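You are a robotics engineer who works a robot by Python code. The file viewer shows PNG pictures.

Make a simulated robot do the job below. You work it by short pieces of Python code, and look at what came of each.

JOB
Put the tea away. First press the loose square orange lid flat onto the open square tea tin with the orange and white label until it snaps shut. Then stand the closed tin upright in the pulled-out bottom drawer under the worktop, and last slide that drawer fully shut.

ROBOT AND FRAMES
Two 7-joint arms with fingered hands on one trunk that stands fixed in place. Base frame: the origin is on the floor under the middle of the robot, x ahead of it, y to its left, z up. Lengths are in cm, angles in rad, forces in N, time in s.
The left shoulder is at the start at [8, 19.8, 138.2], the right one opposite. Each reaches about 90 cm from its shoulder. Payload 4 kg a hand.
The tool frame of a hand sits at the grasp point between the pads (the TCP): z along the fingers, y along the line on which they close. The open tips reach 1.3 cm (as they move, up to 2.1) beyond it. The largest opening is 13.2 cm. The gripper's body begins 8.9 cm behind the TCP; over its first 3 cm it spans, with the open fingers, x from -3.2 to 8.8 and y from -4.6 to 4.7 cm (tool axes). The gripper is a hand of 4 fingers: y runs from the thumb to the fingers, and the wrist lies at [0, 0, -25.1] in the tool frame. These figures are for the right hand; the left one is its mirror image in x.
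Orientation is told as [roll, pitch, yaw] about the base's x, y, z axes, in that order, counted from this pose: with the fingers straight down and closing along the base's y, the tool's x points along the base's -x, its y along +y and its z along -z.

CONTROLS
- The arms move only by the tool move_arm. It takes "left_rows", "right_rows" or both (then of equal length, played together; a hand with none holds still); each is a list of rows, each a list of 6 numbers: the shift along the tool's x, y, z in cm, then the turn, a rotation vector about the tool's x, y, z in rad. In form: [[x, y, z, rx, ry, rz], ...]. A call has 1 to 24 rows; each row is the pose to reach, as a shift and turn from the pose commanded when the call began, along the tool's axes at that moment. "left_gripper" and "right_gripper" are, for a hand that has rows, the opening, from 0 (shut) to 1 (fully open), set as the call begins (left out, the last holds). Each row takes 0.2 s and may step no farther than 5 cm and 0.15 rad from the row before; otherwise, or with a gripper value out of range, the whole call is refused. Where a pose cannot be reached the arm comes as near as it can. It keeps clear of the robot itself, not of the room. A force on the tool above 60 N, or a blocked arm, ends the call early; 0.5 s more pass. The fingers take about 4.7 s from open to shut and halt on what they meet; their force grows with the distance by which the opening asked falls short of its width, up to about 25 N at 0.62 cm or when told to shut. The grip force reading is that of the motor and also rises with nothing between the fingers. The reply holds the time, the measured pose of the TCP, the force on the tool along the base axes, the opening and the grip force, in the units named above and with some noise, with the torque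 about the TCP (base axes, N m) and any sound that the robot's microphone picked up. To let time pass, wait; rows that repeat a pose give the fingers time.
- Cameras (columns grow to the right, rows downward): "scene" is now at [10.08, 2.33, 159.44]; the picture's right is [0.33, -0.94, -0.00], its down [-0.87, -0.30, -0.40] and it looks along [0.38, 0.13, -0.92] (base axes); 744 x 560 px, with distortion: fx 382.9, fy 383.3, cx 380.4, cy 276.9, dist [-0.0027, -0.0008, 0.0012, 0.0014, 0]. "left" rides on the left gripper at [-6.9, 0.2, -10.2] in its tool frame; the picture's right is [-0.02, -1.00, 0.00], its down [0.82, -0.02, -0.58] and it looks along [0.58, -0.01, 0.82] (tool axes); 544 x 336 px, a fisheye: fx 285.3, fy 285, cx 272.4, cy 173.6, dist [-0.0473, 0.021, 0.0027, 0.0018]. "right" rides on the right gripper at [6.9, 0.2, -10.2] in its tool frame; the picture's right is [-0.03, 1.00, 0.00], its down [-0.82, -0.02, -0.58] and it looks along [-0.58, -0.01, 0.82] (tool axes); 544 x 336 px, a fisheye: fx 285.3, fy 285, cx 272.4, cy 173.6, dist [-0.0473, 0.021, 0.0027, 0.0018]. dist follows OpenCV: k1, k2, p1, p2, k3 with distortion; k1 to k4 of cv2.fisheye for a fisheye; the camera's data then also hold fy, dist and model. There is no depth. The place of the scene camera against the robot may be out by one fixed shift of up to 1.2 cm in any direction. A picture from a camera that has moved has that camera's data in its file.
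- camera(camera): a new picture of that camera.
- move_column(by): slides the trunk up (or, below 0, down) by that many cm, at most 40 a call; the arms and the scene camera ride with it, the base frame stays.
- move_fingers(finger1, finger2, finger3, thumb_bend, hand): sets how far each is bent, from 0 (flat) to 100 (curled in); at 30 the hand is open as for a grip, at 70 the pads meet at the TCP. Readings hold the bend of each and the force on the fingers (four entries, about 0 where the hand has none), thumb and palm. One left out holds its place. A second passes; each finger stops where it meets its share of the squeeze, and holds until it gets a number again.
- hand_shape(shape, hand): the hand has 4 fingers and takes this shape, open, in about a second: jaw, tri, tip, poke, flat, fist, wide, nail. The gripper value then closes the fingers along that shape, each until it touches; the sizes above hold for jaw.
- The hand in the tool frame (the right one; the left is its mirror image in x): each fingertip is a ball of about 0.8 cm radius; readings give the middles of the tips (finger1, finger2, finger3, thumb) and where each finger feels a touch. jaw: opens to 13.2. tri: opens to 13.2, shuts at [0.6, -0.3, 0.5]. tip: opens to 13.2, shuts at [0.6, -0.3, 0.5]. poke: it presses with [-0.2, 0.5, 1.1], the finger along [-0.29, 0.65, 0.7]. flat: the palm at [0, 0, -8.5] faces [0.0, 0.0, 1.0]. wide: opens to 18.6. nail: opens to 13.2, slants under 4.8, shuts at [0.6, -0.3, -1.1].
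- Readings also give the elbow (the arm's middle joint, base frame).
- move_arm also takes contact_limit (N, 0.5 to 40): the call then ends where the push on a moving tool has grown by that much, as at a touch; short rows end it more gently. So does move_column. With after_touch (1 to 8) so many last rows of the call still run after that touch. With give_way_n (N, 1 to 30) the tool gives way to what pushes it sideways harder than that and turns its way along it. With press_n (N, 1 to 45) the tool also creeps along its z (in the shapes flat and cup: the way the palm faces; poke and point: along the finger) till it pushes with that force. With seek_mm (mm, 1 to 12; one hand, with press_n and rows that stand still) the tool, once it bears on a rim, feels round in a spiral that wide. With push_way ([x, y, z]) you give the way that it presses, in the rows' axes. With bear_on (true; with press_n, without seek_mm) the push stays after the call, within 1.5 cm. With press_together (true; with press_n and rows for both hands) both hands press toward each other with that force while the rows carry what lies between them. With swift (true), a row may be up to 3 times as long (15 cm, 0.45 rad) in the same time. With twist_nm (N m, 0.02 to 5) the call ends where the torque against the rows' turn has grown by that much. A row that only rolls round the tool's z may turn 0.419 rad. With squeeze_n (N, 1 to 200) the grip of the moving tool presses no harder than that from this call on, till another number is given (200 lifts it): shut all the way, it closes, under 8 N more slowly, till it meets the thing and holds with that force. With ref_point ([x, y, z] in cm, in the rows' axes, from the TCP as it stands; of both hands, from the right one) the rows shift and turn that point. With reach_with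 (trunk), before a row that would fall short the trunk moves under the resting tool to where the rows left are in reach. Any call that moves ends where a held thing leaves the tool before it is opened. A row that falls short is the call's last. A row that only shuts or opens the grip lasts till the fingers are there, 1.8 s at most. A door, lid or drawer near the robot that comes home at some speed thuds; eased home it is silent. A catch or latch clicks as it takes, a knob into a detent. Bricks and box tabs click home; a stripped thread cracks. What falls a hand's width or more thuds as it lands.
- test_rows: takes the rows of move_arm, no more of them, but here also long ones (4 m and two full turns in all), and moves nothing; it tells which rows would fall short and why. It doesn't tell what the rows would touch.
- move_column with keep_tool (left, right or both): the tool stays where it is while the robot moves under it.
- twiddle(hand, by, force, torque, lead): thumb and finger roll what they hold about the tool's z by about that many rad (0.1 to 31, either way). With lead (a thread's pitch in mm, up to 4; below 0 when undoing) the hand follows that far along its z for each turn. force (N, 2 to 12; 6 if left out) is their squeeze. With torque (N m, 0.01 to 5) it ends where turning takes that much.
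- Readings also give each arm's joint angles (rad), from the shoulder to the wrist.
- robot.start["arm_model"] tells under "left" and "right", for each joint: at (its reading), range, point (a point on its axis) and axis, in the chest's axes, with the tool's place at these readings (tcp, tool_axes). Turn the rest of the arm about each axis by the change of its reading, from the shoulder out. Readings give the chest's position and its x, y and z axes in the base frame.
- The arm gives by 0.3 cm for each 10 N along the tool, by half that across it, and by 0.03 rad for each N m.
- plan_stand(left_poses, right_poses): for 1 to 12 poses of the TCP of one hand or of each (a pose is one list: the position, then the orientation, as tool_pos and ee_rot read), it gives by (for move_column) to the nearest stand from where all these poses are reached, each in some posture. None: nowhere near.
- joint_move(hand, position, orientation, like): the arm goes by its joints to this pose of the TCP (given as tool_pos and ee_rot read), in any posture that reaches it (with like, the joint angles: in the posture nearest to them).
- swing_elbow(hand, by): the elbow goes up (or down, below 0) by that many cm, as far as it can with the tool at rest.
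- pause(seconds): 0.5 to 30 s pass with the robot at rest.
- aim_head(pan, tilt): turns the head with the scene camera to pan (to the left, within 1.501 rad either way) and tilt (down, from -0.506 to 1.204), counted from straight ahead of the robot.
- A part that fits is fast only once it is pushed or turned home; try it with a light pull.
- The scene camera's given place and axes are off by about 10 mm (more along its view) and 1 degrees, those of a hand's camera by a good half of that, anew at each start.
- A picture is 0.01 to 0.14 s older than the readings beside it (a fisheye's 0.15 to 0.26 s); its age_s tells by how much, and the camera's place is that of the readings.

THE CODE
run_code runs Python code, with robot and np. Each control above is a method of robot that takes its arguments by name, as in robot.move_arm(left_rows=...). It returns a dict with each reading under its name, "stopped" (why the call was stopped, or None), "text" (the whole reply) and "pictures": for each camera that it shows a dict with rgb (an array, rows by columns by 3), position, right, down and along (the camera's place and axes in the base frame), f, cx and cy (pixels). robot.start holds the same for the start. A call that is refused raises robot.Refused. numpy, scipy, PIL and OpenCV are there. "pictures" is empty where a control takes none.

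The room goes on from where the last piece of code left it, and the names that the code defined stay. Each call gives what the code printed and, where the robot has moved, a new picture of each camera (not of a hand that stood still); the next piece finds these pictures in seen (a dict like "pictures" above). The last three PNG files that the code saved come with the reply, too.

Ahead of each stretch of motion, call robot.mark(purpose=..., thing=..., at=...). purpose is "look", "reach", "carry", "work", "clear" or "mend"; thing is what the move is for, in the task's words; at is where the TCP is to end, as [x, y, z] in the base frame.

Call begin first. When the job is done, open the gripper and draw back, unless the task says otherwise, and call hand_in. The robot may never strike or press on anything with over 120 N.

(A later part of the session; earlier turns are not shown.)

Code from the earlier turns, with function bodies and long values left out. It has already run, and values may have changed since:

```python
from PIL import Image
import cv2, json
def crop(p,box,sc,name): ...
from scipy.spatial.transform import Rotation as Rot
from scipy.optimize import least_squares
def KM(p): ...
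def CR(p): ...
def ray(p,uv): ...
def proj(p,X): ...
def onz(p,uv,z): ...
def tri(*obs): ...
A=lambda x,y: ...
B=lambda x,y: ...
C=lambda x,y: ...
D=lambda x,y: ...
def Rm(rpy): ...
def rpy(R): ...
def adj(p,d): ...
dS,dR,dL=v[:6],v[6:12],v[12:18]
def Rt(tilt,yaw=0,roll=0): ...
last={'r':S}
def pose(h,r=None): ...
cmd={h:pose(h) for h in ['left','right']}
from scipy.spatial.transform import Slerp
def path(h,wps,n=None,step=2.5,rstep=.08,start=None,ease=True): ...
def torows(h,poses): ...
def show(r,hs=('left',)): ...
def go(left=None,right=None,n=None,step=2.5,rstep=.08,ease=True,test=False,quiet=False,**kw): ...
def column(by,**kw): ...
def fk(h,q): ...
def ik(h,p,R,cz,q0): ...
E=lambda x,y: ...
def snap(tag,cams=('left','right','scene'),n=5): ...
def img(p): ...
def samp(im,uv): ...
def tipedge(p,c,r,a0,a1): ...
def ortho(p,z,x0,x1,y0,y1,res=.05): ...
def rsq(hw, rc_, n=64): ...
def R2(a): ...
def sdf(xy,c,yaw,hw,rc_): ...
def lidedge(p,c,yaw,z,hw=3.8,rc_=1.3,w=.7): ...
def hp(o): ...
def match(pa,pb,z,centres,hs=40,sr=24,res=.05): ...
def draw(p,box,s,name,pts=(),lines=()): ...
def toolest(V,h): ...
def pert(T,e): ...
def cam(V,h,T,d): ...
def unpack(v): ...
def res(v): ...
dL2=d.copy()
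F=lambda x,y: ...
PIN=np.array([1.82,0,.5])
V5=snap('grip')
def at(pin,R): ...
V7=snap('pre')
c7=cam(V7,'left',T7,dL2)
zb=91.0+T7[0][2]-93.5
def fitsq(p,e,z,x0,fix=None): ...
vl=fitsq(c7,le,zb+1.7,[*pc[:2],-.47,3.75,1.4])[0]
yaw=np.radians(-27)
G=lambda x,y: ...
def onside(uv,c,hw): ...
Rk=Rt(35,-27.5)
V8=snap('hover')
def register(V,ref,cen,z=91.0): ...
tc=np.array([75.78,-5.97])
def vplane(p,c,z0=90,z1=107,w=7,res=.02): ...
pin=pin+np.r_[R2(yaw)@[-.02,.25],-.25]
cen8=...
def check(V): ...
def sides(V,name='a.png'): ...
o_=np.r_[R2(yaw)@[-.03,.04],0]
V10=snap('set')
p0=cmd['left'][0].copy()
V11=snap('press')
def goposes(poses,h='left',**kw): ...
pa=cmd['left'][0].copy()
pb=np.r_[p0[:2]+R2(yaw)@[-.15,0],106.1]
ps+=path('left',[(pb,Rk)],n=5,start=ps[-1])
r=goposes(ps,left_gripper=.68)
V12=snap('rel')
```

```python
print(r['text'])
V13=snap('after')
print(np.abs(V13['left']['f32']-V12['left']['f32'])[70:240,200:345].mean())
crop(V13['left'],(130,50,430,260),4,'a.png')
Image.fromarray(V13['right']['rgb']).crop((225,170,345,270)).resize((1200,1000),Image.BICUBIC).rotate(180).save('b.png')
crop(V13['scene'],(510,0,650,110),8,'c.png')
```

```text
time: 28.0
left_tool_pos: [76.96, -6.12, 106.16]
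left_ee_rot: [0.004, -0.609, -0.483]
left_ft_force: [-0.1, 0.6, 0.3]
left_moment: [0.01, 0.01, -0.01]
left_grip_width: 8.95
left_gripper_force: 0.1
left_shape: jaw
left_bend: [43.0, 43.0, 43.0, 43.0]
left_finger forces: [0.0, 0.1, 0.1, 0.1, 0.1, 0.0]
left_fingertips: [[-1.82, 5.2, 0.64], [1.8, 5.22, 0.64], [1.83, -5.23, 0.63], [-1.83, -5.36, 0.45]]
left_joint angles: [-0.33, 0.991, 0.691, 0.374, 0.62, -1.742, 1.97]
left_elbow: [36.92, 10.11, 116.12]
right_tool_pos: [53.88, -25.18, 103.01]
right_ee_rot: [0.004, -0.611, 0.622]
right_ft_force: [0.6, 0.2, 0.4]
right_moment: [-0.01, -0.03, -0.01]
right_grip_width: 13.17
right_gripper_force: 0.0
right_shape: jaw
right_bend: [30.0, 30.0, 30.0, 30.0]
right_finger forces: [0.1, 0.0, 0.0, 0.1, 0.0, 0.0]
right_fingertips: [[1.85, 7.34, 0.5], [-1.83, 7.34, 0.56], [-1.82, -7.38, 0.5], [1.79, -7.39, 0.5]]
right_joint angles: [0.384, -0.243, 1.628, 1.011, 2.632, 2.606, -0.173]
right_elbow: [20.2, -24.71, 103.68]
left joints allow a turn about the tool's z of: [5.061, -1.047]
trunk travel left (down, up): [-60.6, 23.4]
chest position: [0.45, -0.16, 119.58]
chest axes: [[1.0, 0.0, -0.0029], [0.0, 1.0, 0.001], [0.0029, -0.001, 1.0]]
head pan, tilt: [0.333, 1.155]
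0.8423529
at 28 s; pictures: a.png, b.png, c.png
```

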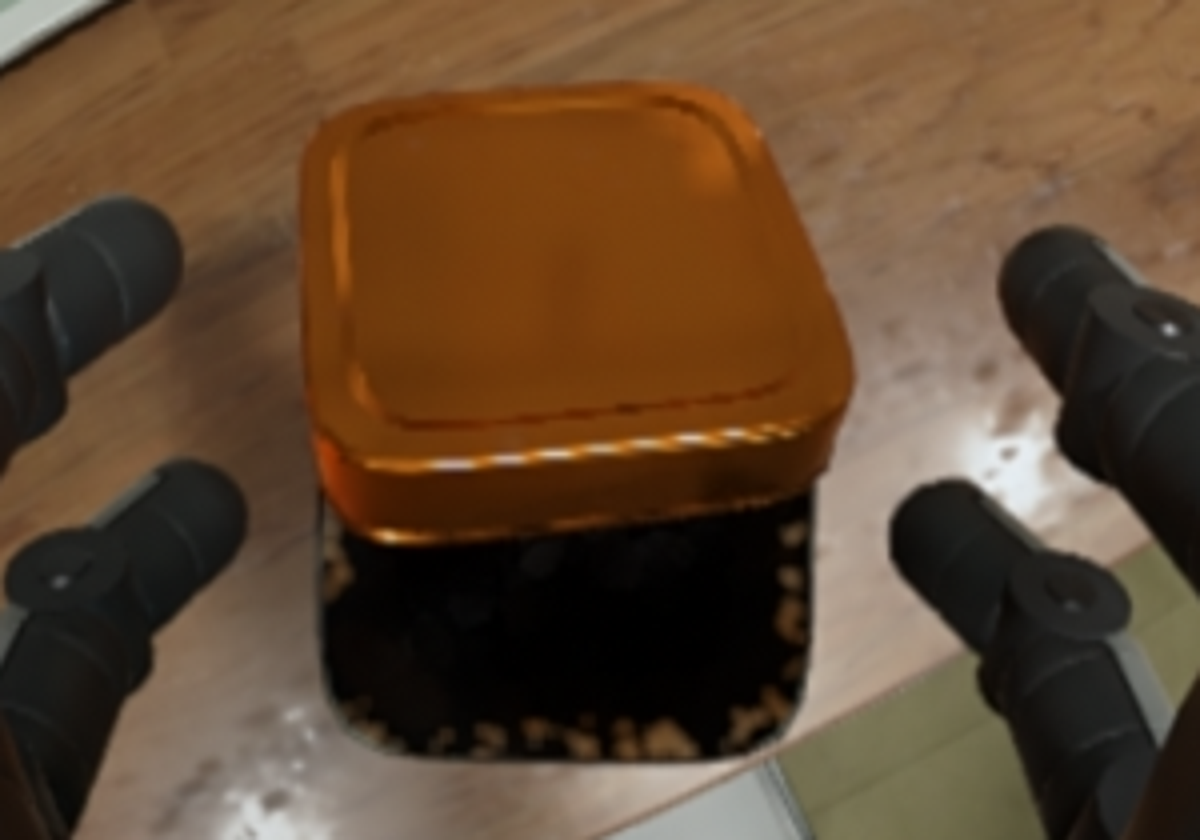

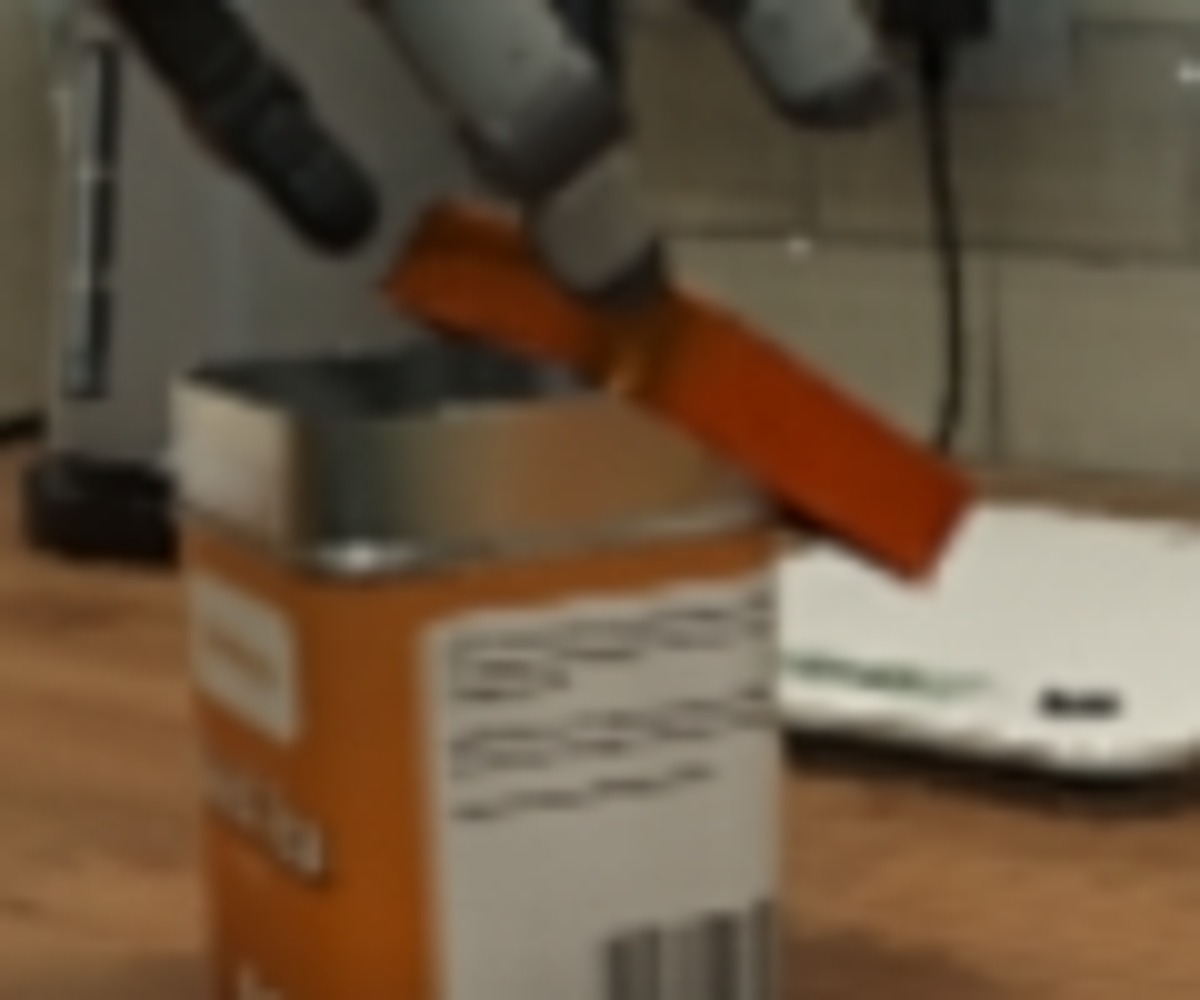

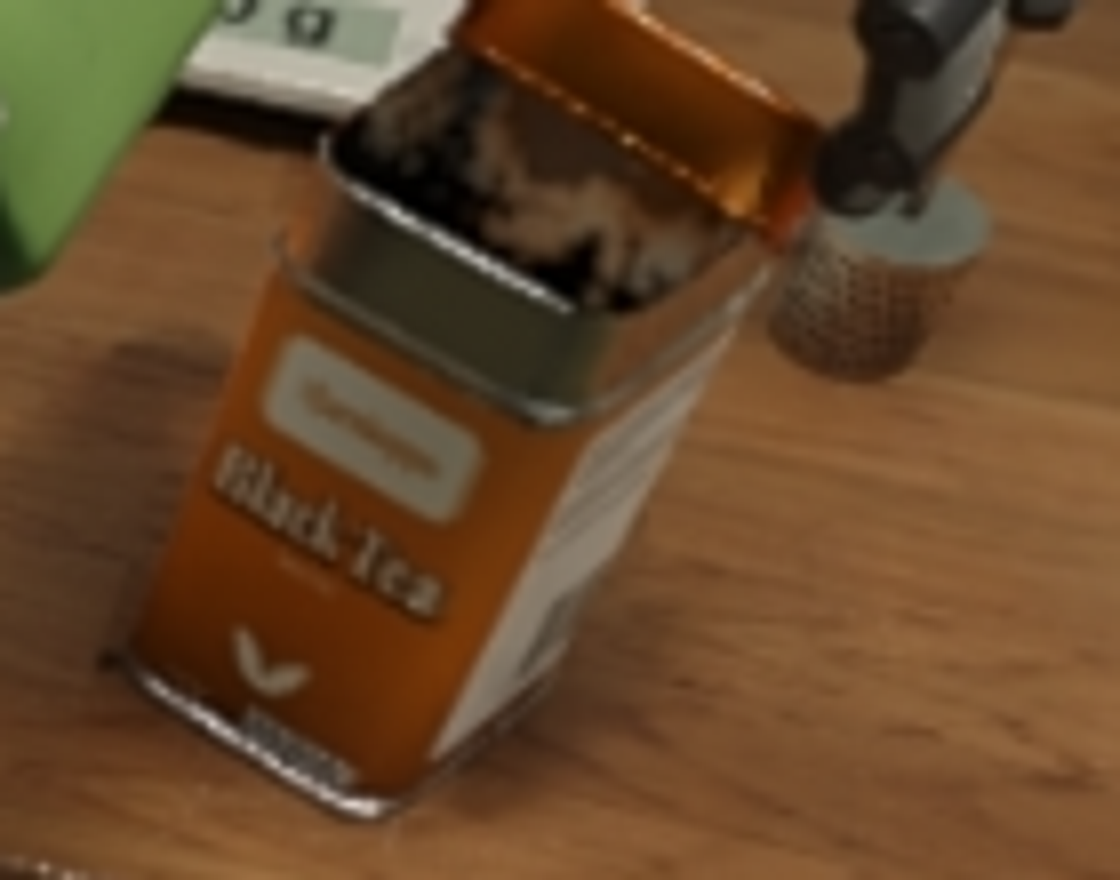

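```python
from scipy.spatial import ConvexHull
HW,RC,LH=3.72,1.45,1.82
Pq,_=rsq(HW,RC,96); Pq2,_=rsq(HW-.12,RC-.12,96)
LID=np.r_[np.c_[Pq,np.full(96,-LH/2)],np.c_[Pq,np.full(96,LH/2-.12)],np.c_[Pq2,np.full(96,LH/2)]]
def lidR(v): return Rot.from_euler('xyz',v[3:6]).as_matrix()
def lidpts(v): return LID@lidR(v).T+v[:3]
def hulld(p,X,uv):
    h=ConvexHull(proj(p,X)); return (np.array(uv)@h.equations[:,:2].T+h.equations[:,2]).max(1)
def hull(p,X): u=proj(p,X); return u[ConvexHull(u).vertices]
T13,c13=register(V13,c7,cen8); print(T13[0],np.degrees(rpy(T13[1])))
# calibrate the right camera on the lid's known earlier poses (right arm has stood still)
H8=lambda x,y:(255+(1080-x-.5)/12-.5,190+(900-y-.5)/12-.5)
K=lambda x,y:(290+(x+.5)/9-.5,150+(y+.5)/9-.5)
cal=[(np.array([*vl[:2],zb+LH/2,0,0,vl[2]]),[G(*q) for q in [(379,860),(383,915),(440,834),(600,820),(720,809),(818,840),(820,885),(440,934),(690,922)]]),
     (np.array([75.66,-6.22,102.955+LH/2,0,0,-.473]),[H8(*q) for q in [(200,260),(205,330),(950,230),(950,320),(420,400),(600,382),(880,358),(280,380),(850,180)]]),
     (np.array([80.05,9.96,91+LH/2,0,0,0]),[K(*q) for q in [(693,300),(693,335),(500,229),(600,250),(420,254)]])]
def f(e):
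    p=adj(V7['right'],e); return np.concatenate([hulld(p,lidpts(v),uv)/(.4 if i<2 else 1.) for i,(v,uv) in enumerate(cal)]+[e[:3]/.4,e[3:]/.008])
s=least_squares(f,dR,diff_step=None); print(s.cost,s.x[:3],np.degrees(s.x[3:])); rC=adj(V7['right'],s.x)
# image shift of the right camera since then
def shift(a,b,box=(150,100,270,230)):
    g=lambda p:cv2.GaussianBlur(img(p).mean(-1),(0,0),1)[box[1]:box[3],box[0]:box[2]].astype(np.float32)
    return cv2.findTransformECC(g(a),g(b),np.eye(2,3,dtype=np.float32),cv2.MOTION_TRANSLATION)[1][:,2]
print('shift',shift(V7['right'],V8['right']),shift(V7['right'],V13['right']),shift(V7['right'],V5['right']))
def rcam(V):
    q=dict(rC); q['rgb']=V['right']['rgb']; q['f32']=V['right']['f32']; d=shift(V7['right'],V['right']); q['cx']+=d[0]; q['cy']+=d[1]; return q
r13=rcam(V13)
Lq=lambda x,y:(130+(x+.5)/4-.5,50+(y+.5)/4-.5)
Rq=lambda x,y:(225+(1200-x-.5)/10-.5,170+(1000-y-.5)/10-.5)
ul=np.array([Lq(*q) for q in [(350,105),(420,92),(500,85),(580,81),(660,82),(720,95),(758,130),(790,200),(820,270),(848,340),(855,385),(835,450),(800,492),(700,515),(600,530),(500,543),(400,549),(345,525),(318,470),(308,400),(302,300),(300,200),(310,140)]])
ur=np.array([Rq(*q) for q in [(385,285),(410,245),(440,205),(700,295),(780,355),(860,410),(940,465),(972,495),(950,540),(920,582),(850,552),(560,372),(480,338),(420,312)]])
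f=lambda v:np.r_[hulld(c13,lidpts(v),ul)/.5,hulld(r13,lidpts(v),ur[:11])/.5]
s=least_squares(f,[79,-7.5,102.3,0,.55,-.38],loss='soft_l1'); vL=s.x; print(s.cost,vL[:3],np.degrees(vL[3:]),(vL[:2]-tc)@R2(yaw)); print(s.fun)
s2=least_squares(lambda v:hulld(c13,lidpts(v),ul)/.5,vL,loss='soft_l1'); print('left only',s2.x[:3],np.degrees(s2.x[3:]))
Pt,_=rsq(3.55,1.55,64); TIN=np.c_[Pt@R2(np.radians(-27.2)).T+tc,np.full(64,102.37)]
X=lidpts(vL)
draw(c13,(170,50,380,260),5,'a.png',ul,[proj(c13,X[:96]),proj(c13,X[96:192]),proj(c13,TIN)])
draw(r13,(235,190,345,265),10,'b.png',ur,[proj(r13,X[:96]),proj(r13,X[96:192]),proj(r13,TIN)])
```

```text
reg 14 6.999221437278473 [-0.15 -0.34 -0.12] [0.03 0.05 0.05]
[ 76.8   -6.48 106.03] [  0.23 -34.86 -27.63]
4.998704731579377 [-0.23  0.17 -0.41] [-0.36 -0.43 -0.24]
shift [0.02 0.  ] [-0.28 -0.16] [-0.03 -0.04]
12.040974505468327 [ 79.01  -7.38 101.87] [ 10.42  30.63 -14.61] [3.52 0.21]
[-0.62  0.23  1.1   1.23 -0.33  0.25 -0.42  0.07  0.42  0.35 -0.57  2.79 -0.7  -2.01 -0.34  0.46  0.32  1.26  0.67 -0.13  0.21 -0.54 -2.48  0.54
  0.15 -1.11  0.52 -1.23 -1.52 -1.72 -0.45  0.12 -1.   -0.87]
left only [ 79.01  -7.38 101.86] [  9.95  30.65 -14.66]
at 28 s; pictures: a.png, b.png
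```

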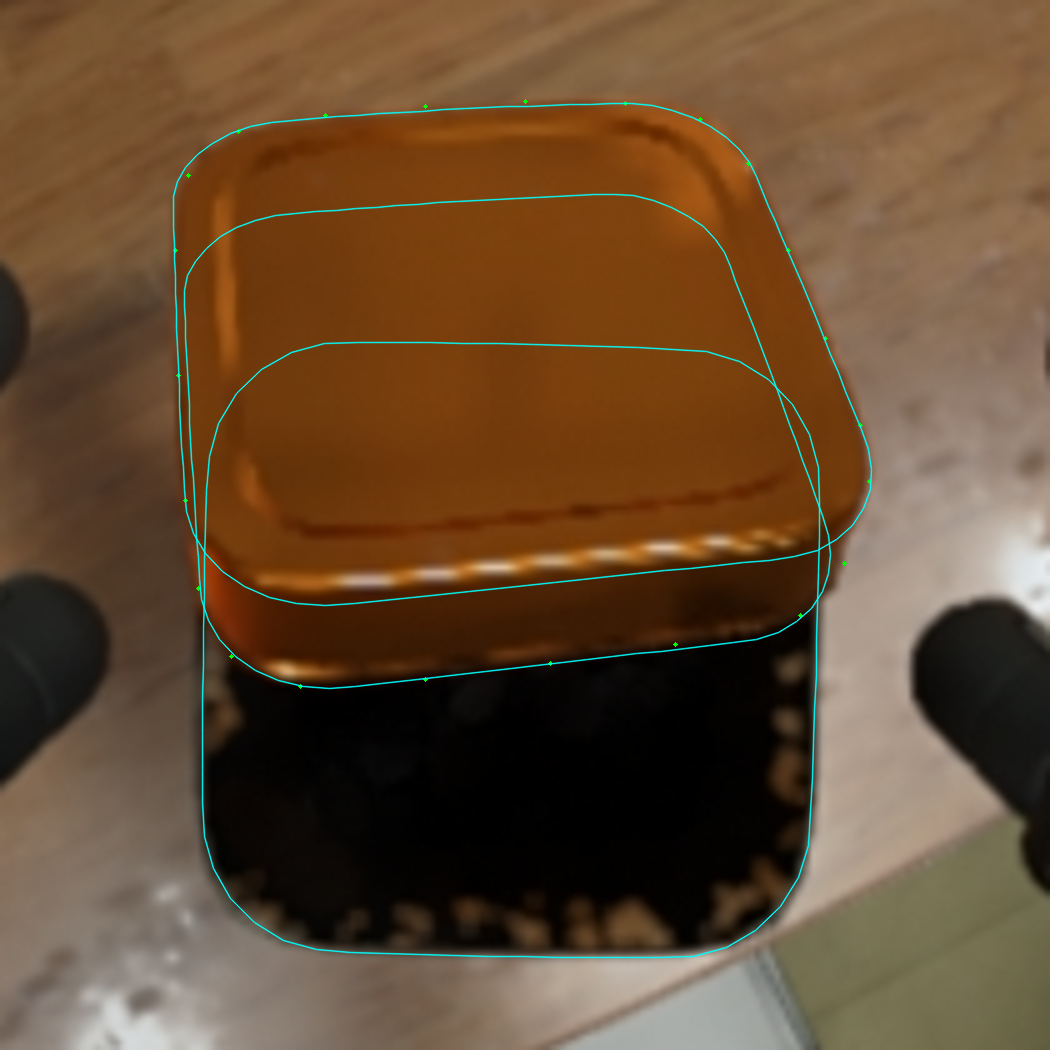

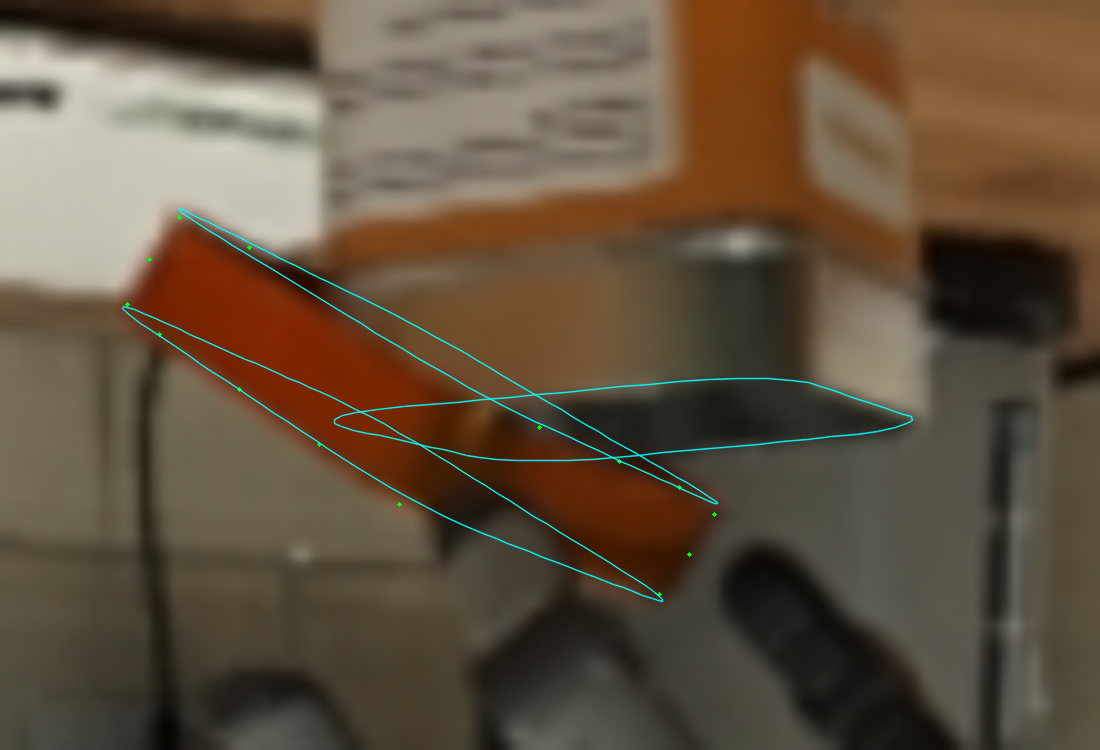

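```python
def ringd(p,v,uv,zl,hw,rc_,sel=None):
    P,_=rsq(hw,rc_,400); X=np.c_[P,np.full(400,zl)]@lidR(v).T+v[:3]; u=proj(p,X); t=np.roll(u,-1,0)-np.roll(u,1,0); t/=np.linalg.norm(t,axis=1)[:,None]
    if sel is not None: k=sel(P); u=u[k]; t=t[k]
    uv=np.array(uv); i=np.argmin(((uv[:,None]-u[None])**2).sum(-1),1); d=uv-u[i]; return d[:,0]*t[i,1]-d[:,1]*t[i,0]
Q=lambda x,y:(180+(x+.5)/5-.5,30+(y+.5)/5-.5)
g7=[Q(*q) for q in [(350,442),(500,444),(650,450),(137,600),(135,750),(137,900),(790,600),(790,750),(786,900),(350,1076),(480,1079),(600,1078),(185,470),(765,490),(745,1050),(175,1040)]]
gv,e=fitsq(c7,g7,zb+LH-.05,[*vl[:2],-.47,3.1,1.]); print(gv,e,vl)
ug=[Lq(*q) for q in [(430,428),(500,422),(570,415),(630,408),(700,399),(770,388),(660,98),(700,110),(400,116),(370,130),(345,200),(347,260),(735,160),(755,210)]]
unear=[Rq(*q) for q in [(560,372),(480,338),(420,312)]]
Sq=lambda x,y:(510+(x+.5)/8-.5,(y+.5)/8-.5)
s13=adj(V13['scene'],dS)
usb=[Sq(*q) for q in [(490,52),(550,90),(610,128),(670,166),(710,192)]]; ust=[Sq(*q) for q in [(640,12),(690,42),(750,80)]]
utin=[Sq(*q) for q in [(380,196),(450,240),(520,283),(565,307),(324,150),(380,98),(690,278),(730,240)]]
vt=np.array([*tc,102.37,0,0,np.radians(-27.2)])
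def f(w):
    v=w[:6]; p=dict(s13); p['cx']+=w[6]; p['cy']+=w[7]
    return np.r_[hulld(c13,lidpts(v),ul)/.5,ringd(c13,v,ug,LH/2-.05,gv[3],gv[4])/.7,hulld(r13,lidpts(v),ur[:11])/.5,ringd(r13,v,unear,-LH/2,HW,RC,lambda P:P[:,0]<-3)/.5,
      ringd(p,v,usb,-LH/2+.05,HW,RC,lambda P:P[:,0]<-3)/.5,ringd(p,v,ust,LH/2-.05,HW-.05,RC,lambda P:P[:,0]<-3)/.5,ringd(p,vt,utin,0,3.55,1.55)/.5]
s=least_squares(f,np.r_[vL[:3],.02,.55,-.35,0,0],loss='soft_l1'); vL=s.x[:6]; print(s.cost,vL[:3],np.degrees(vL[3:]),(vL[:2]-tc)@R2(yaw),s.x[6:]); print(s.fun)
X=lidpts(vL); Pg,_=rsq(gv[3],gv[4],64); Xg=np.c_[Pg,np.full(64,LH/2-.05)]@lidR(vL).T+vL[:3]
draw(c13,(170,50,380,260),5,'a.png',ul,[proj(c13,X[:96]),proj(c13,X[96:192]),proj(c13,Xg)])
draw(r13,(235,190,345,265),10,'b.png',ur,[proj(r13,X[:96]),proj(r13,X[96:192]),proj(r13,TIN)])
print(lidR(vL))
```

```text
[70.76 -3.55 -0.46  3.03  0.98] 0.011329436308040841 [70.7  -3.45 -0.47  3.71  1.41]
27.64107028260696 [ 79.03  -7.39 101.88] [ 10.26  31.25 -14.41] [3.54 0.21] [ 0.08 -1.33]
[-0.49  0.43  1.14  1.1  -0.62  0.06 -0.37 -0.14 -0.12 -0.5  -0.64  3.1  -0.06 -0.72  0.83  1.48  1.15  1.67  0.62 -0.5  -0.18 -0.92 -2.65  0.33
  0.13  0.09  0.47  1.3   2.38 -2.13 -1.53 -0.9   1.08  0.3  -0.52 -0.33 -0.16  0.53  0.21 -0.99 -0.53 -2.05 -2.04 -1.93 -0.53  0.09 -0.98 -1.02
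 -0.42 -0.74 -0.85  0.45  0.76  1.09  1.42  1.5  -0.99 -0.44 -0.21  0.56 -0.36 -1.07 -1.37 -2.79  0.1  -1.    0.29]
[[ 0.83  0.33  0.45]
 [-0.21  0.93 -0.3 ]
 [-0.52  0.15  0.84]]
at 28 s; pictures: a.png, b.png
```

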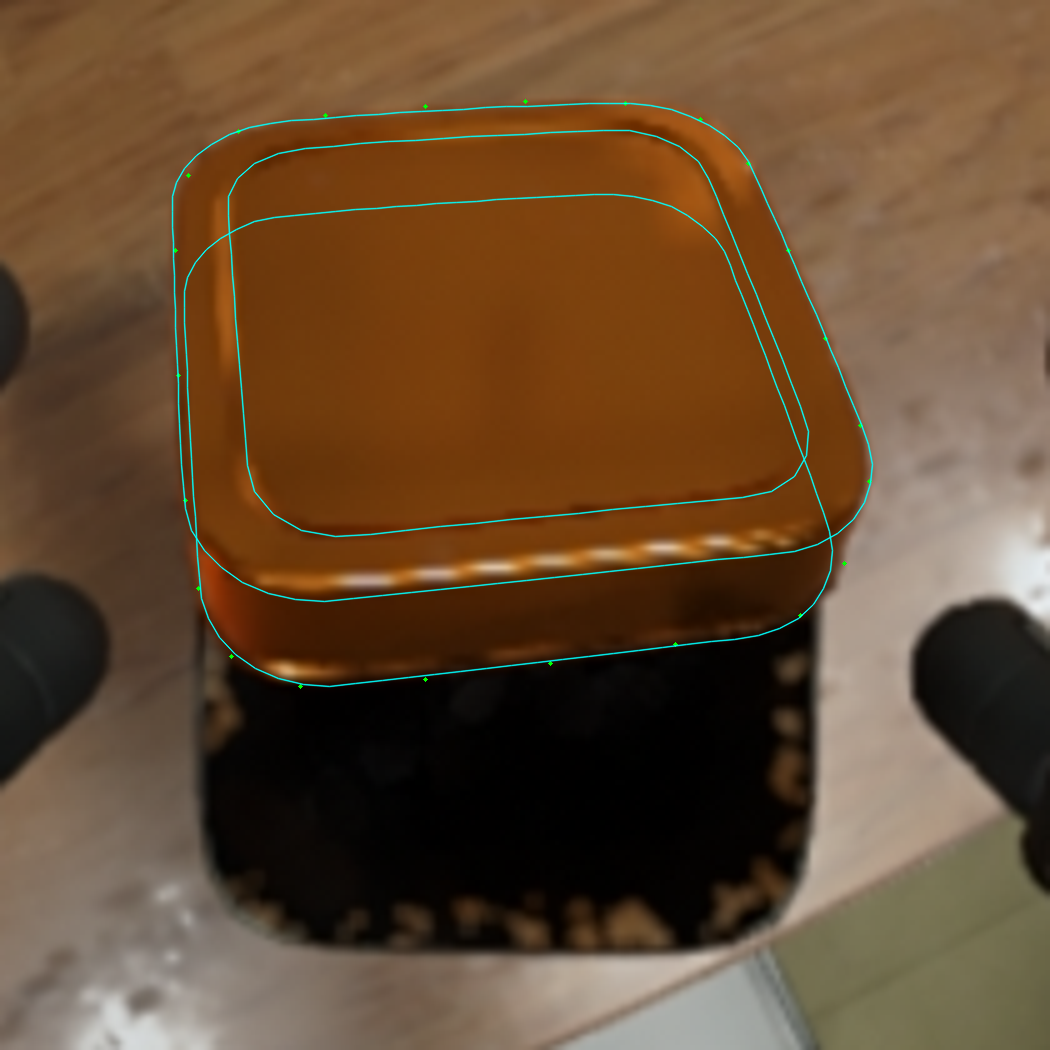

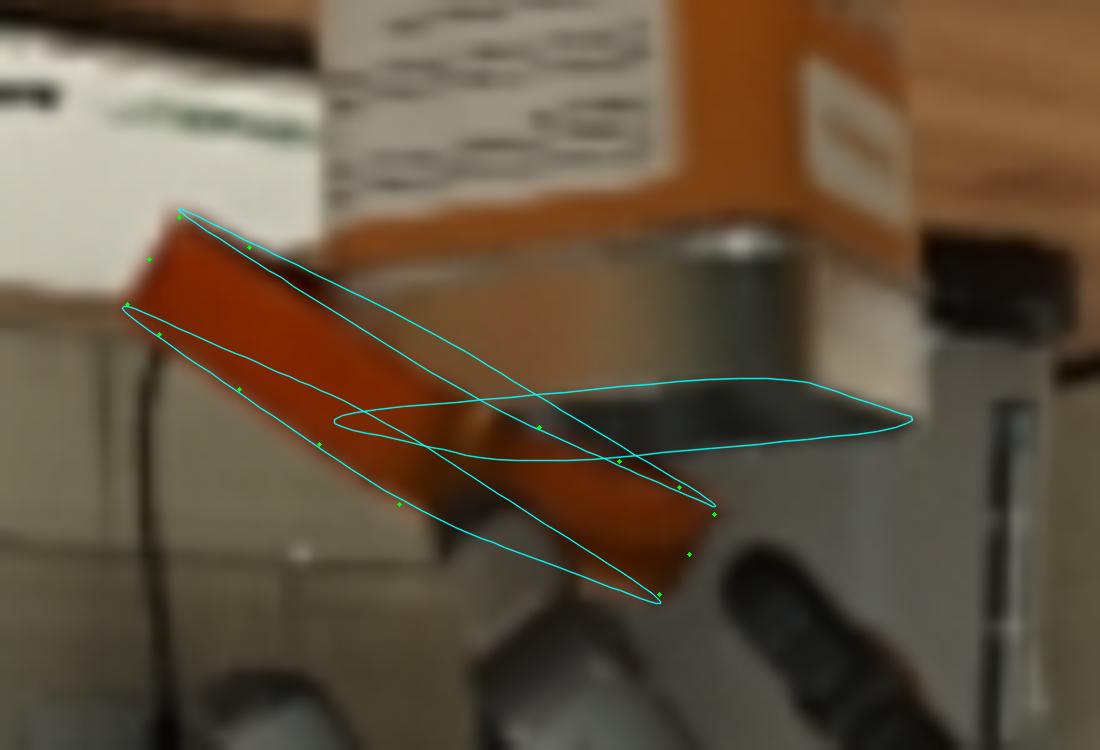

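```python
RL=lidR(vL); cmd['left']=(T13[0].copy(),T13[1].copy())
REL=72; Rh=RL@Rt(REL)
wps=[at(vL[:3]+RL@[-4.2,0,.3],Rh),at(vL[:3]+RL@[-.1,0,.05],Rh)]
ps=path('left',[wps[0]],n=5); ps+=path('left',[wps[1]],n=7,start=ps[-1])
for i,(p,R) in enumerate(ps):
    hw=5.23 if i<4 else 5.9
    tips=np.array([[1.82,hw,.5],[1.82,-hw,.5],[-1.82,hw,.5],[-1.82,-hw,.5]])@R.T+p; l=(tips-vL[:3])@RL
    dl=np.hypot(np.maximum(sdf(l[:,:2],[0,0],0,HW,RC),0),np.maximum(abs(l[:,2])-LH/2,0))-.8
    dt=np.hypot(np.maximum(sdf(tips[:,:2],tc,yaw,3.7,1.5),0),np.maximum(tips[:,2]-102.4,0))-.8
    print(dl,dt)
print(robot.test_rows(left_rows=torows('left',ps))['text'])
nx=[at(vL[:3]+[0,0,5],Rh),at([*tc,105],Rt(REL,-27.2)),at([*tc,101.8],Rt(REL,-27.2)),at([*tc,99.5],Rt(REL,-27.2))]
print(robot.test_rows(left_rows=torows('left',ps+nx))['text'])
q=np.array(last['r']['left_joint angles'])
for p,R in wps+nx:
    q,e,pts=ik('left',p,R,119.6,q); print(q,round(e,2),'elbow',pts[3],'wrist',pts[5],np.linalg.norm(pts[5]-pts[1]))
```

```text
[1.44 1.53 2.41 2.56] [1.9  1.75 3.85 3.66]
[1.39 1.44 2.42 2.52] [1.93 1.66 3.96 3.56]
[1.34 1.36 2.44 2.49] [1.97 1.58 4.1  3.46]
[1.3  1.31 2.46 2.48] [2.01 1.53 4.22 3.39]
[1.86 1.86 2.84 2.84] [2.39 2.06 4.55 3.66]
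[1.69 1.69 2.78 2.78] [2.22 1.91 4.36 3.53]
[1.5  1.5  2.74 2.74] [2.01 1.73 4.11 3.38]
[1.39 1.39 2.71 2.71] [1.8  1.55 3.88 3.28]
[1.38 1.38 2.67 2.67] [1.63 1.47 3.71 3.29]
[1.38 1.38 2.64 2.64] [1.53 1.48 3.64 3.39]
[1.38 1.38 2.61 2.61] [1.52 1.56 3.66 3.56]
[1.38 1.38 2.59 2.59] [1.56 1.65 3.72 3.71]
every row is in reach
left fingertips at the last pose, as now bent (base frame): [[83.4, -3.5, 105.1], [80.9, -2.2, 102.8], [77.4, -11.9, 101.2], [79.8, -13.3, 103.6]]
every row is in reach
left fingertips at the last pose, as now bent (base frame): [[79.4, -1.6, 103.0], [78.4, -1.1, 99.5], [73.6, -10.3, 99.6], [74.4, -11.0, 103.0]]
[-0.43  0.86  0.74  0.5   0.33 -1.67  2.07] 0.0 elbow [ 34.66   7.38 112.67] wrist [ 60.31  -4.4  124.79] 57.88611405505845
[-0.42  1.04  0.51  0.41  0.26 -1.5   2.02] 0.0 elbow [ 36.54   6.87 114.3 ] wrist [ 63.6   -5.2  122.45] 61.04039676391518
[-0.42  1.15  0.49  0.36  0.29 -1.56  2.03] 0.0 elbow [ 37.     6.68 117.74] wrist [ 63.66  -5.21 127.36] 61.51935102322434
[-0.31  0.38  0.66  1.18  0.51 -1.16  1.73] 0.0 elbow [29.5  12.85 98.8 ] wrist [ 54.6    4.92 114.65] 49.211338883419586
[-0.31  0.35  0.63  1.19  0.49 -1.08  1.69] 0.0 elbow [28.55 13.15 97.39] wrist [ 54.6    4.92 111.45] 49.637902589874464
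[-0.31  0.32  0.6   1.19  0.48 -1.02  1.65] 0.0 elbow [27.91 13.35 96.48] wrist [ 54.6    4.92 109.15] 50.068843593978464
at 28 s; pictures: scene
```

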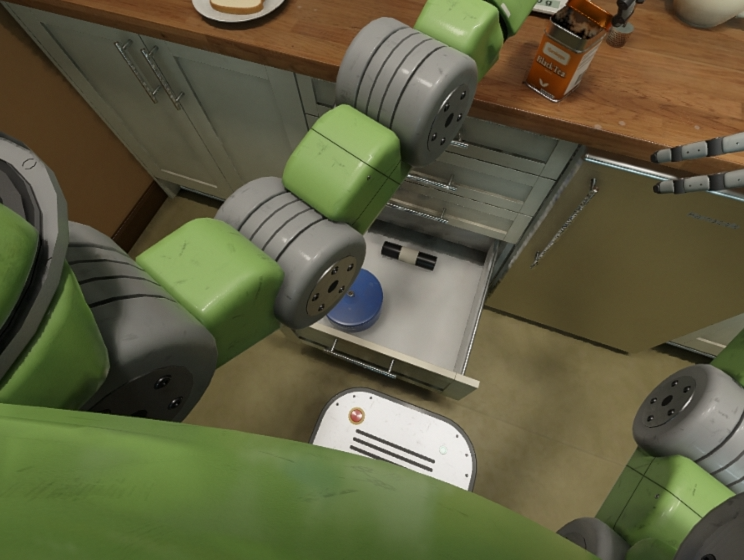

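```python
robot.mark(purpose='mend',thing='orange lid lying askew on the tin',at=[float(x) for x in wps[1][0]])
r=goposes(ps,left_gripper=.76)
V14=snap('regrip')
T14,c14=register(V14,c7,cen8); print(T14[0],np.degrees(rpy(T14[1])),ps[-1][0],np.degrees(rpy(ps[-1][1])))
tips=np.array(r['left_fingertips'])@T14[1].T+T14[0]; print((tips-vL[:3])@RL)
X=lidpts(vL)
draw(c14,(110,70,440,280),4,'a.png',proj(c14,tips),[proj(c14,X[:96]),proj(c14,X[96:192])])
r14=rcam(V14)
draw(r14,(235,190,345,265),10,'b.png',proj(r14,tips),[proj(r14,X[:96]),proj(r14,X[96:192])])
```

```text
t 30.9 stopped: None chest [0.46, -0.18, 119.58]
  {'tool_pos': [80.11, -7.74, 103.66], 'ee_rot': [0.192, -0.697, -0.476], 'ft_force': [0.5, 0.7, -0.1], 'moment': [0.02, 0.01, 0.01], 'grip_width': 9.89, 'gripper_force': 0.0, 'shape': 'jaw', 'bend': [40.0, 40.0, 40.0, 41.0], 'finger forces': [0.0, 0.1, 0.0, 0.1, 0.0, 0.0], 'fingertips': [[-1.78, 5.7, 0.63], [1.79, 5.79, 0.62], [1.84, -5.86, 0.58], [-1.79, -5.83, 0.47]], 'joint angles': [-0.414, 1.012, 0.553, 0.407, 0.276, -1.504, 2.011], 'elbow': [36.56, 7.34, 114.19]}
  extra {"left joints allow a turn about the tool's z of": [5.061, -1.047]}
reg 8 35.66900068939846 [-0.24 -0.05  0.08] [0.03 0.02 0.29]
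[ 79.86  -7.84 103.71] [ 11.02 -39.88 -26.94] [ 79.89  -7.96 103.52] [ 11.42 -39.78 -27.14]
[[ 1.01  5.83  3.53]
 [-0.1   5.91  0.13]
 [-0.2  -5.74  0.15]
 [ 0.82 -5.69  3.64]]
at 31 s; pictures: scene, left, a.png, b.png
```

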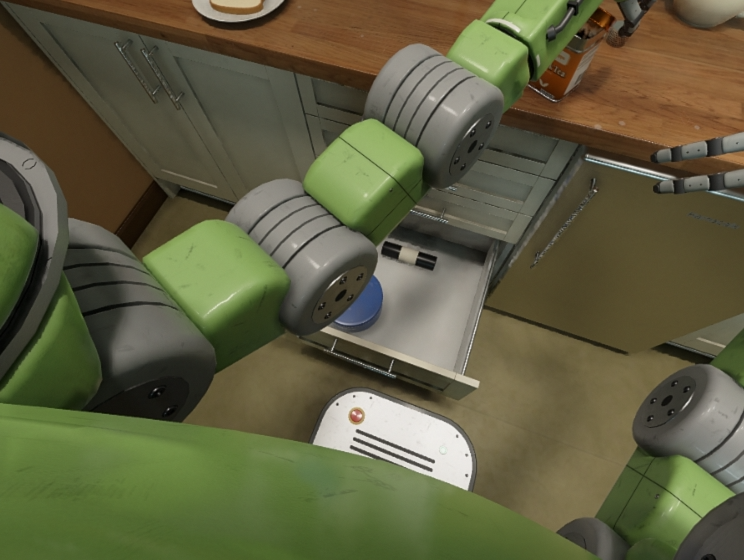

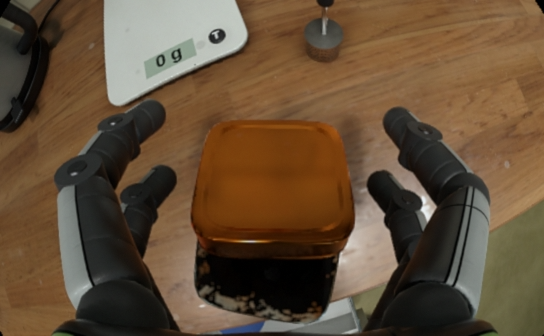

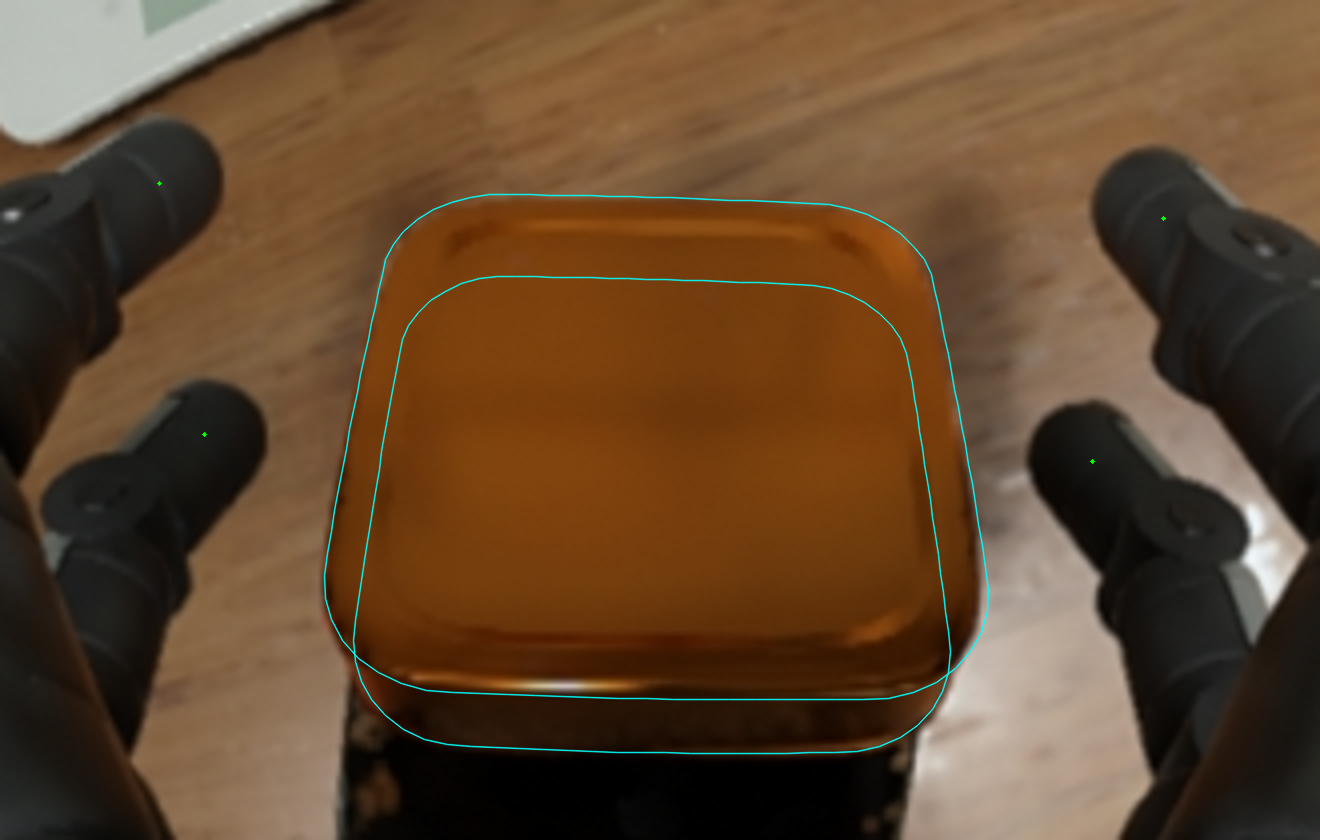

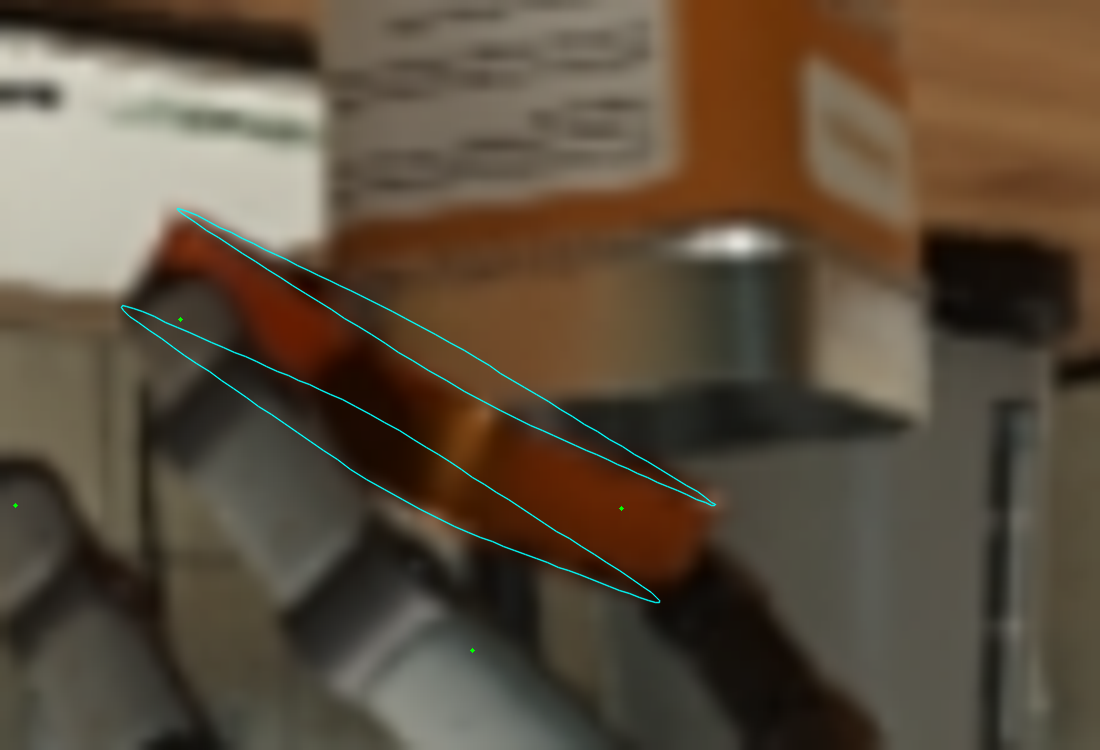

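```python
r=robot.move_fingers(finger2=56,finger3=56,hand='left'); last['r']=r; show(r)
V15=snap('grip2')
c15=cam(V15,'left',T14,dL2)
tips=np.array(r['left_fingertips'])@T14[1].T+T14[0]
draw(c15,(110,70,440,280),4,'a.png',proj(c15,tips),[proj(c15,X[:96]),proj(c15,X[96:192])])
r15=rcam(V15)
draw(r15,(235,190,345,265),10,'b.png',proj(r15,tips),[proj(r15,X[:96]),proj(r15,X[96:192])])
```

```text
t 31.8 stopped: None chest [0.45, -0.18, 119.58]
  {'tool_pos': [80.12, -7.7, 103.63], 'ee_rot': [0.192, -0.697, -0.476], 'ft_force': [0.1, -0.8, -1.8], 'mean force': [-0.23, 0.02, 0.12], 'moment': [0.0, 0.01, 0.02], 'grip_width': 10.08, 'gripper_force': 6.8, 'shape': 'fingers', 'bend': [40.0, 47.0, 46.0, 41.0], 'finger forces': [0.0, 6.8, 7.0, 0.0, 0.1, 0.0], 'fingertips': [[-1.78, 5.7, 0.63], [1.76, 4.57, 0.65], [1.74, -4.79, 0.6], [-1.79, -5.83, 0.47]], 'touch': [None, [1.83, 4.02, 0.58], [1.94, -4.03, 0.59], None], 'joint angles': [-0.414, 1.011, 0.553, 0.407, 0.276, -1.504, 2.011], 'elbow': [36.56, 7.34, 114.19]}
at 32 s; pictures: scene, a.png, b.png
```

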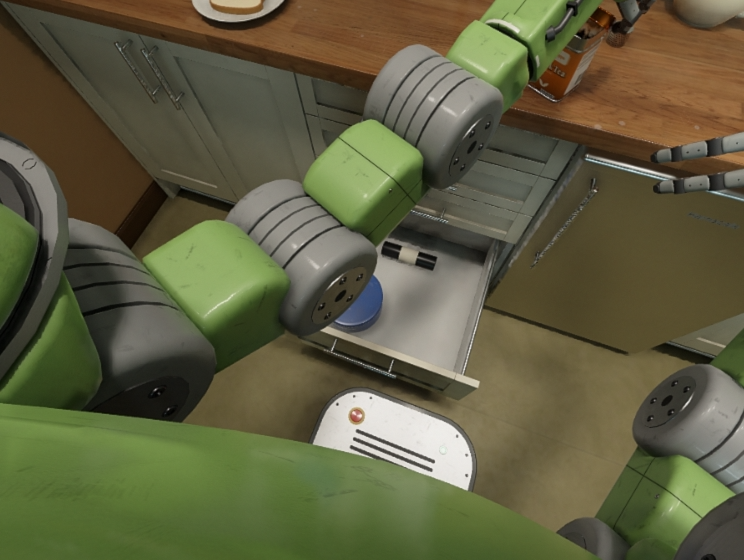

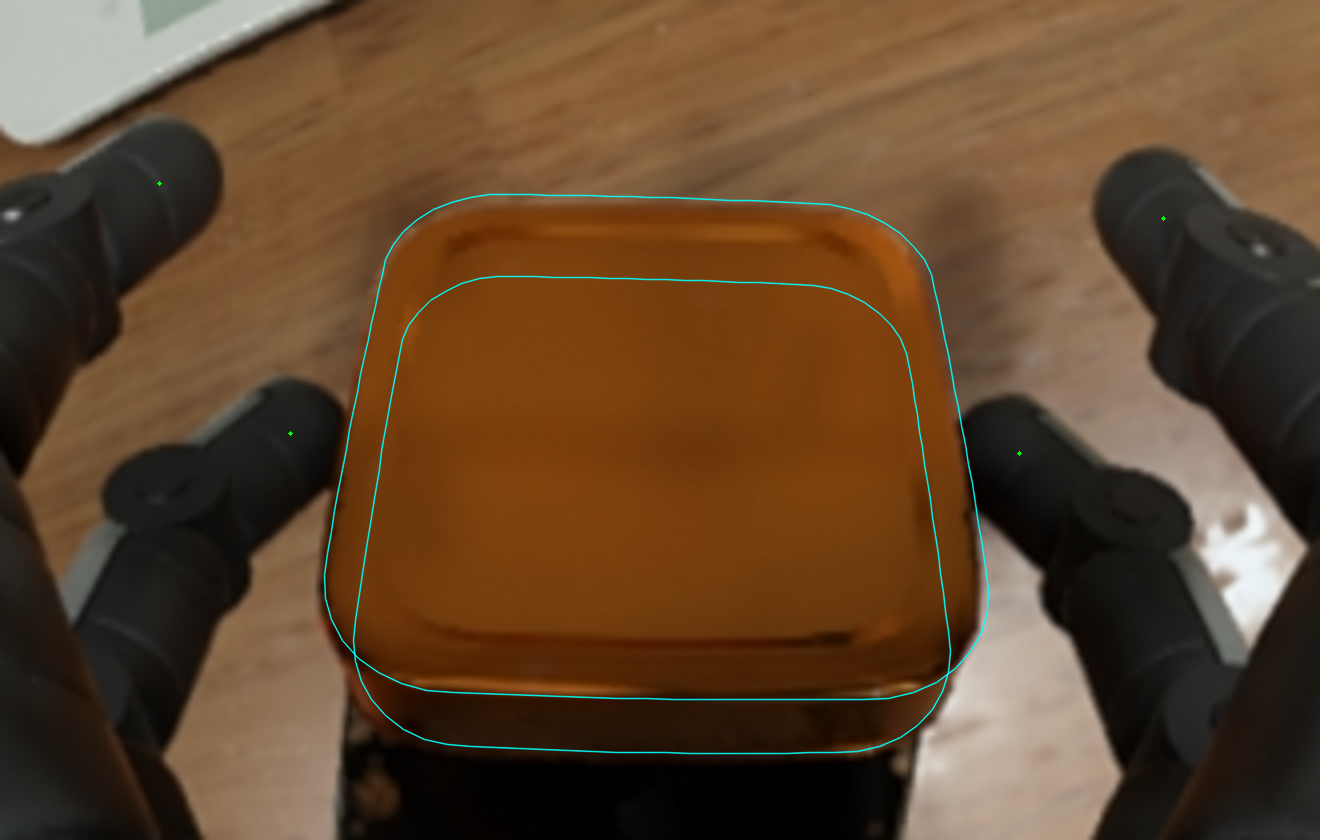

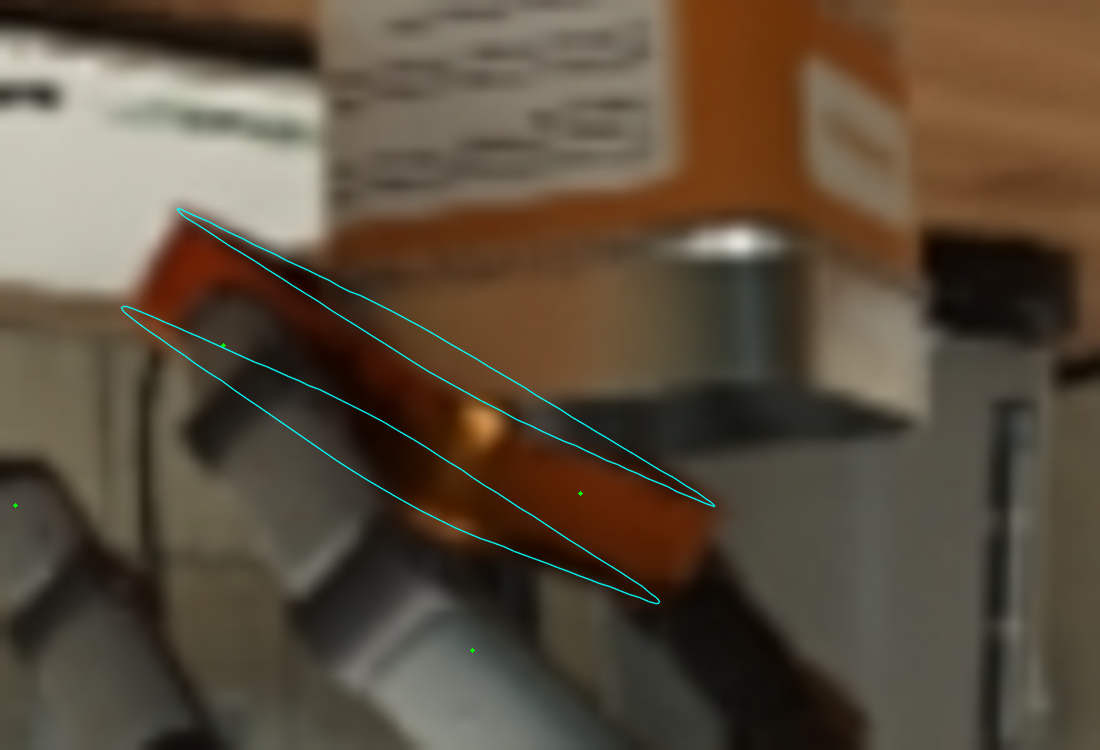

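```python
cmd['left']=(T14[0].copy(),T14[1].copy())
pn=T14[0]+T14[1]@PIN
Rlev=Rt(73,-27.2)
Rmid=Slerp([0,1],Rot.from_matrix([T14[1],Rlev]))
wps=[at(pn+RL[:,2]*1.6+[0,0,.7],Rmid(.08).as_matrix()),at([*(tc+R2(yaw)@[2.6,0]),105.4],Rmid(.55).as_matrix()),at([*(tc+R2(yaw)@[-.15,0]),104.7],Rlev)]
ps=path('left',wps,n=18,step=.8,rstep=.06)
Rin=T14[1].T@RL; pin_in=T14[1].T@(vL[:3]-T14[0])
print([round(-LH/2-((TIN-(p+R@pin_in))@(R@Rin))[:,2].max(),2) for p,R in ps])
print(robot.test_rows(left_rows=torows('left',ps))['text'])
r=goposes(ps,contact_limit=8)
V16=snap('hover3')
crop(V16['left'],(110,70,440,336),4,'a.png')
Image.fromarray(V16['right']['rgb']).crop((255,190,345,265)).resize((1080,900),Image.BICUBIC).rotate(180).save('b.png')
sides(V16,'c.png')
```

```text
[np.float64(-1.06), np.float64(-0.58), np.float64(-0.07), np.float64(0.39), np.float64(0.75), np.float64(1.01), np.float64(1.21), np.float64(1.37), np.float64(1.48), np.float64(1.53), np.float64(1.53), np.float64(1.51), np.float64(1.48), np.float64(1.46), np.float64(1.42), np.float64(1.38), np.float64(1.34), np.float64(1.19)]
every row is in reach
left fingertips at the last pose, as now bent (base frame): [[79.4, -1.2, 108.0], [78.0, -1.6, 104.6], [73.7, -9.9, 104.6], [74.1, -11.3, 108.0]]
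t 36.0 stopped: None chest [0.24, -0.08, 119.67]
  {'tool_pos': [75.86, -5.74, 106.61], 'ee_rot': [0.009, -1.277, -0.481], 'ft_force': [0.0, 0.4, -0.1], 'moment': [0.02, 0.02, 0.0], 'grip_width': 10.08, 'gripper_force': 6.7, 'shape': 'fingers', 'bend': [40.0, 47.0, 46.0, 41.0], 'finger forces': [0.0, 7.0, 7.0, 0.1, 0.0, 0.0], 'fingertips': [[-1.78, 5.7, 0.63], [1.76, 4.57, 0.65], [1.74, -4.79, 0.6], [-1.79, -5.83, 0.47]], 'touch': [None, [1.73, 3.93, 0.61], [1.91, -4.18, 0.55], None], 'joint angles': [-0.304, 0.271, 0.862, 1.044, 0.49, -1.065, 1.681], 'elbow': [28.05, 13.19, 99.8]}
  extra {"left joints allow a turn about the tool's z of": [4.712, -1.396]}
at 36 s; pictures: scene, left, a.png, b.png, c.png
```

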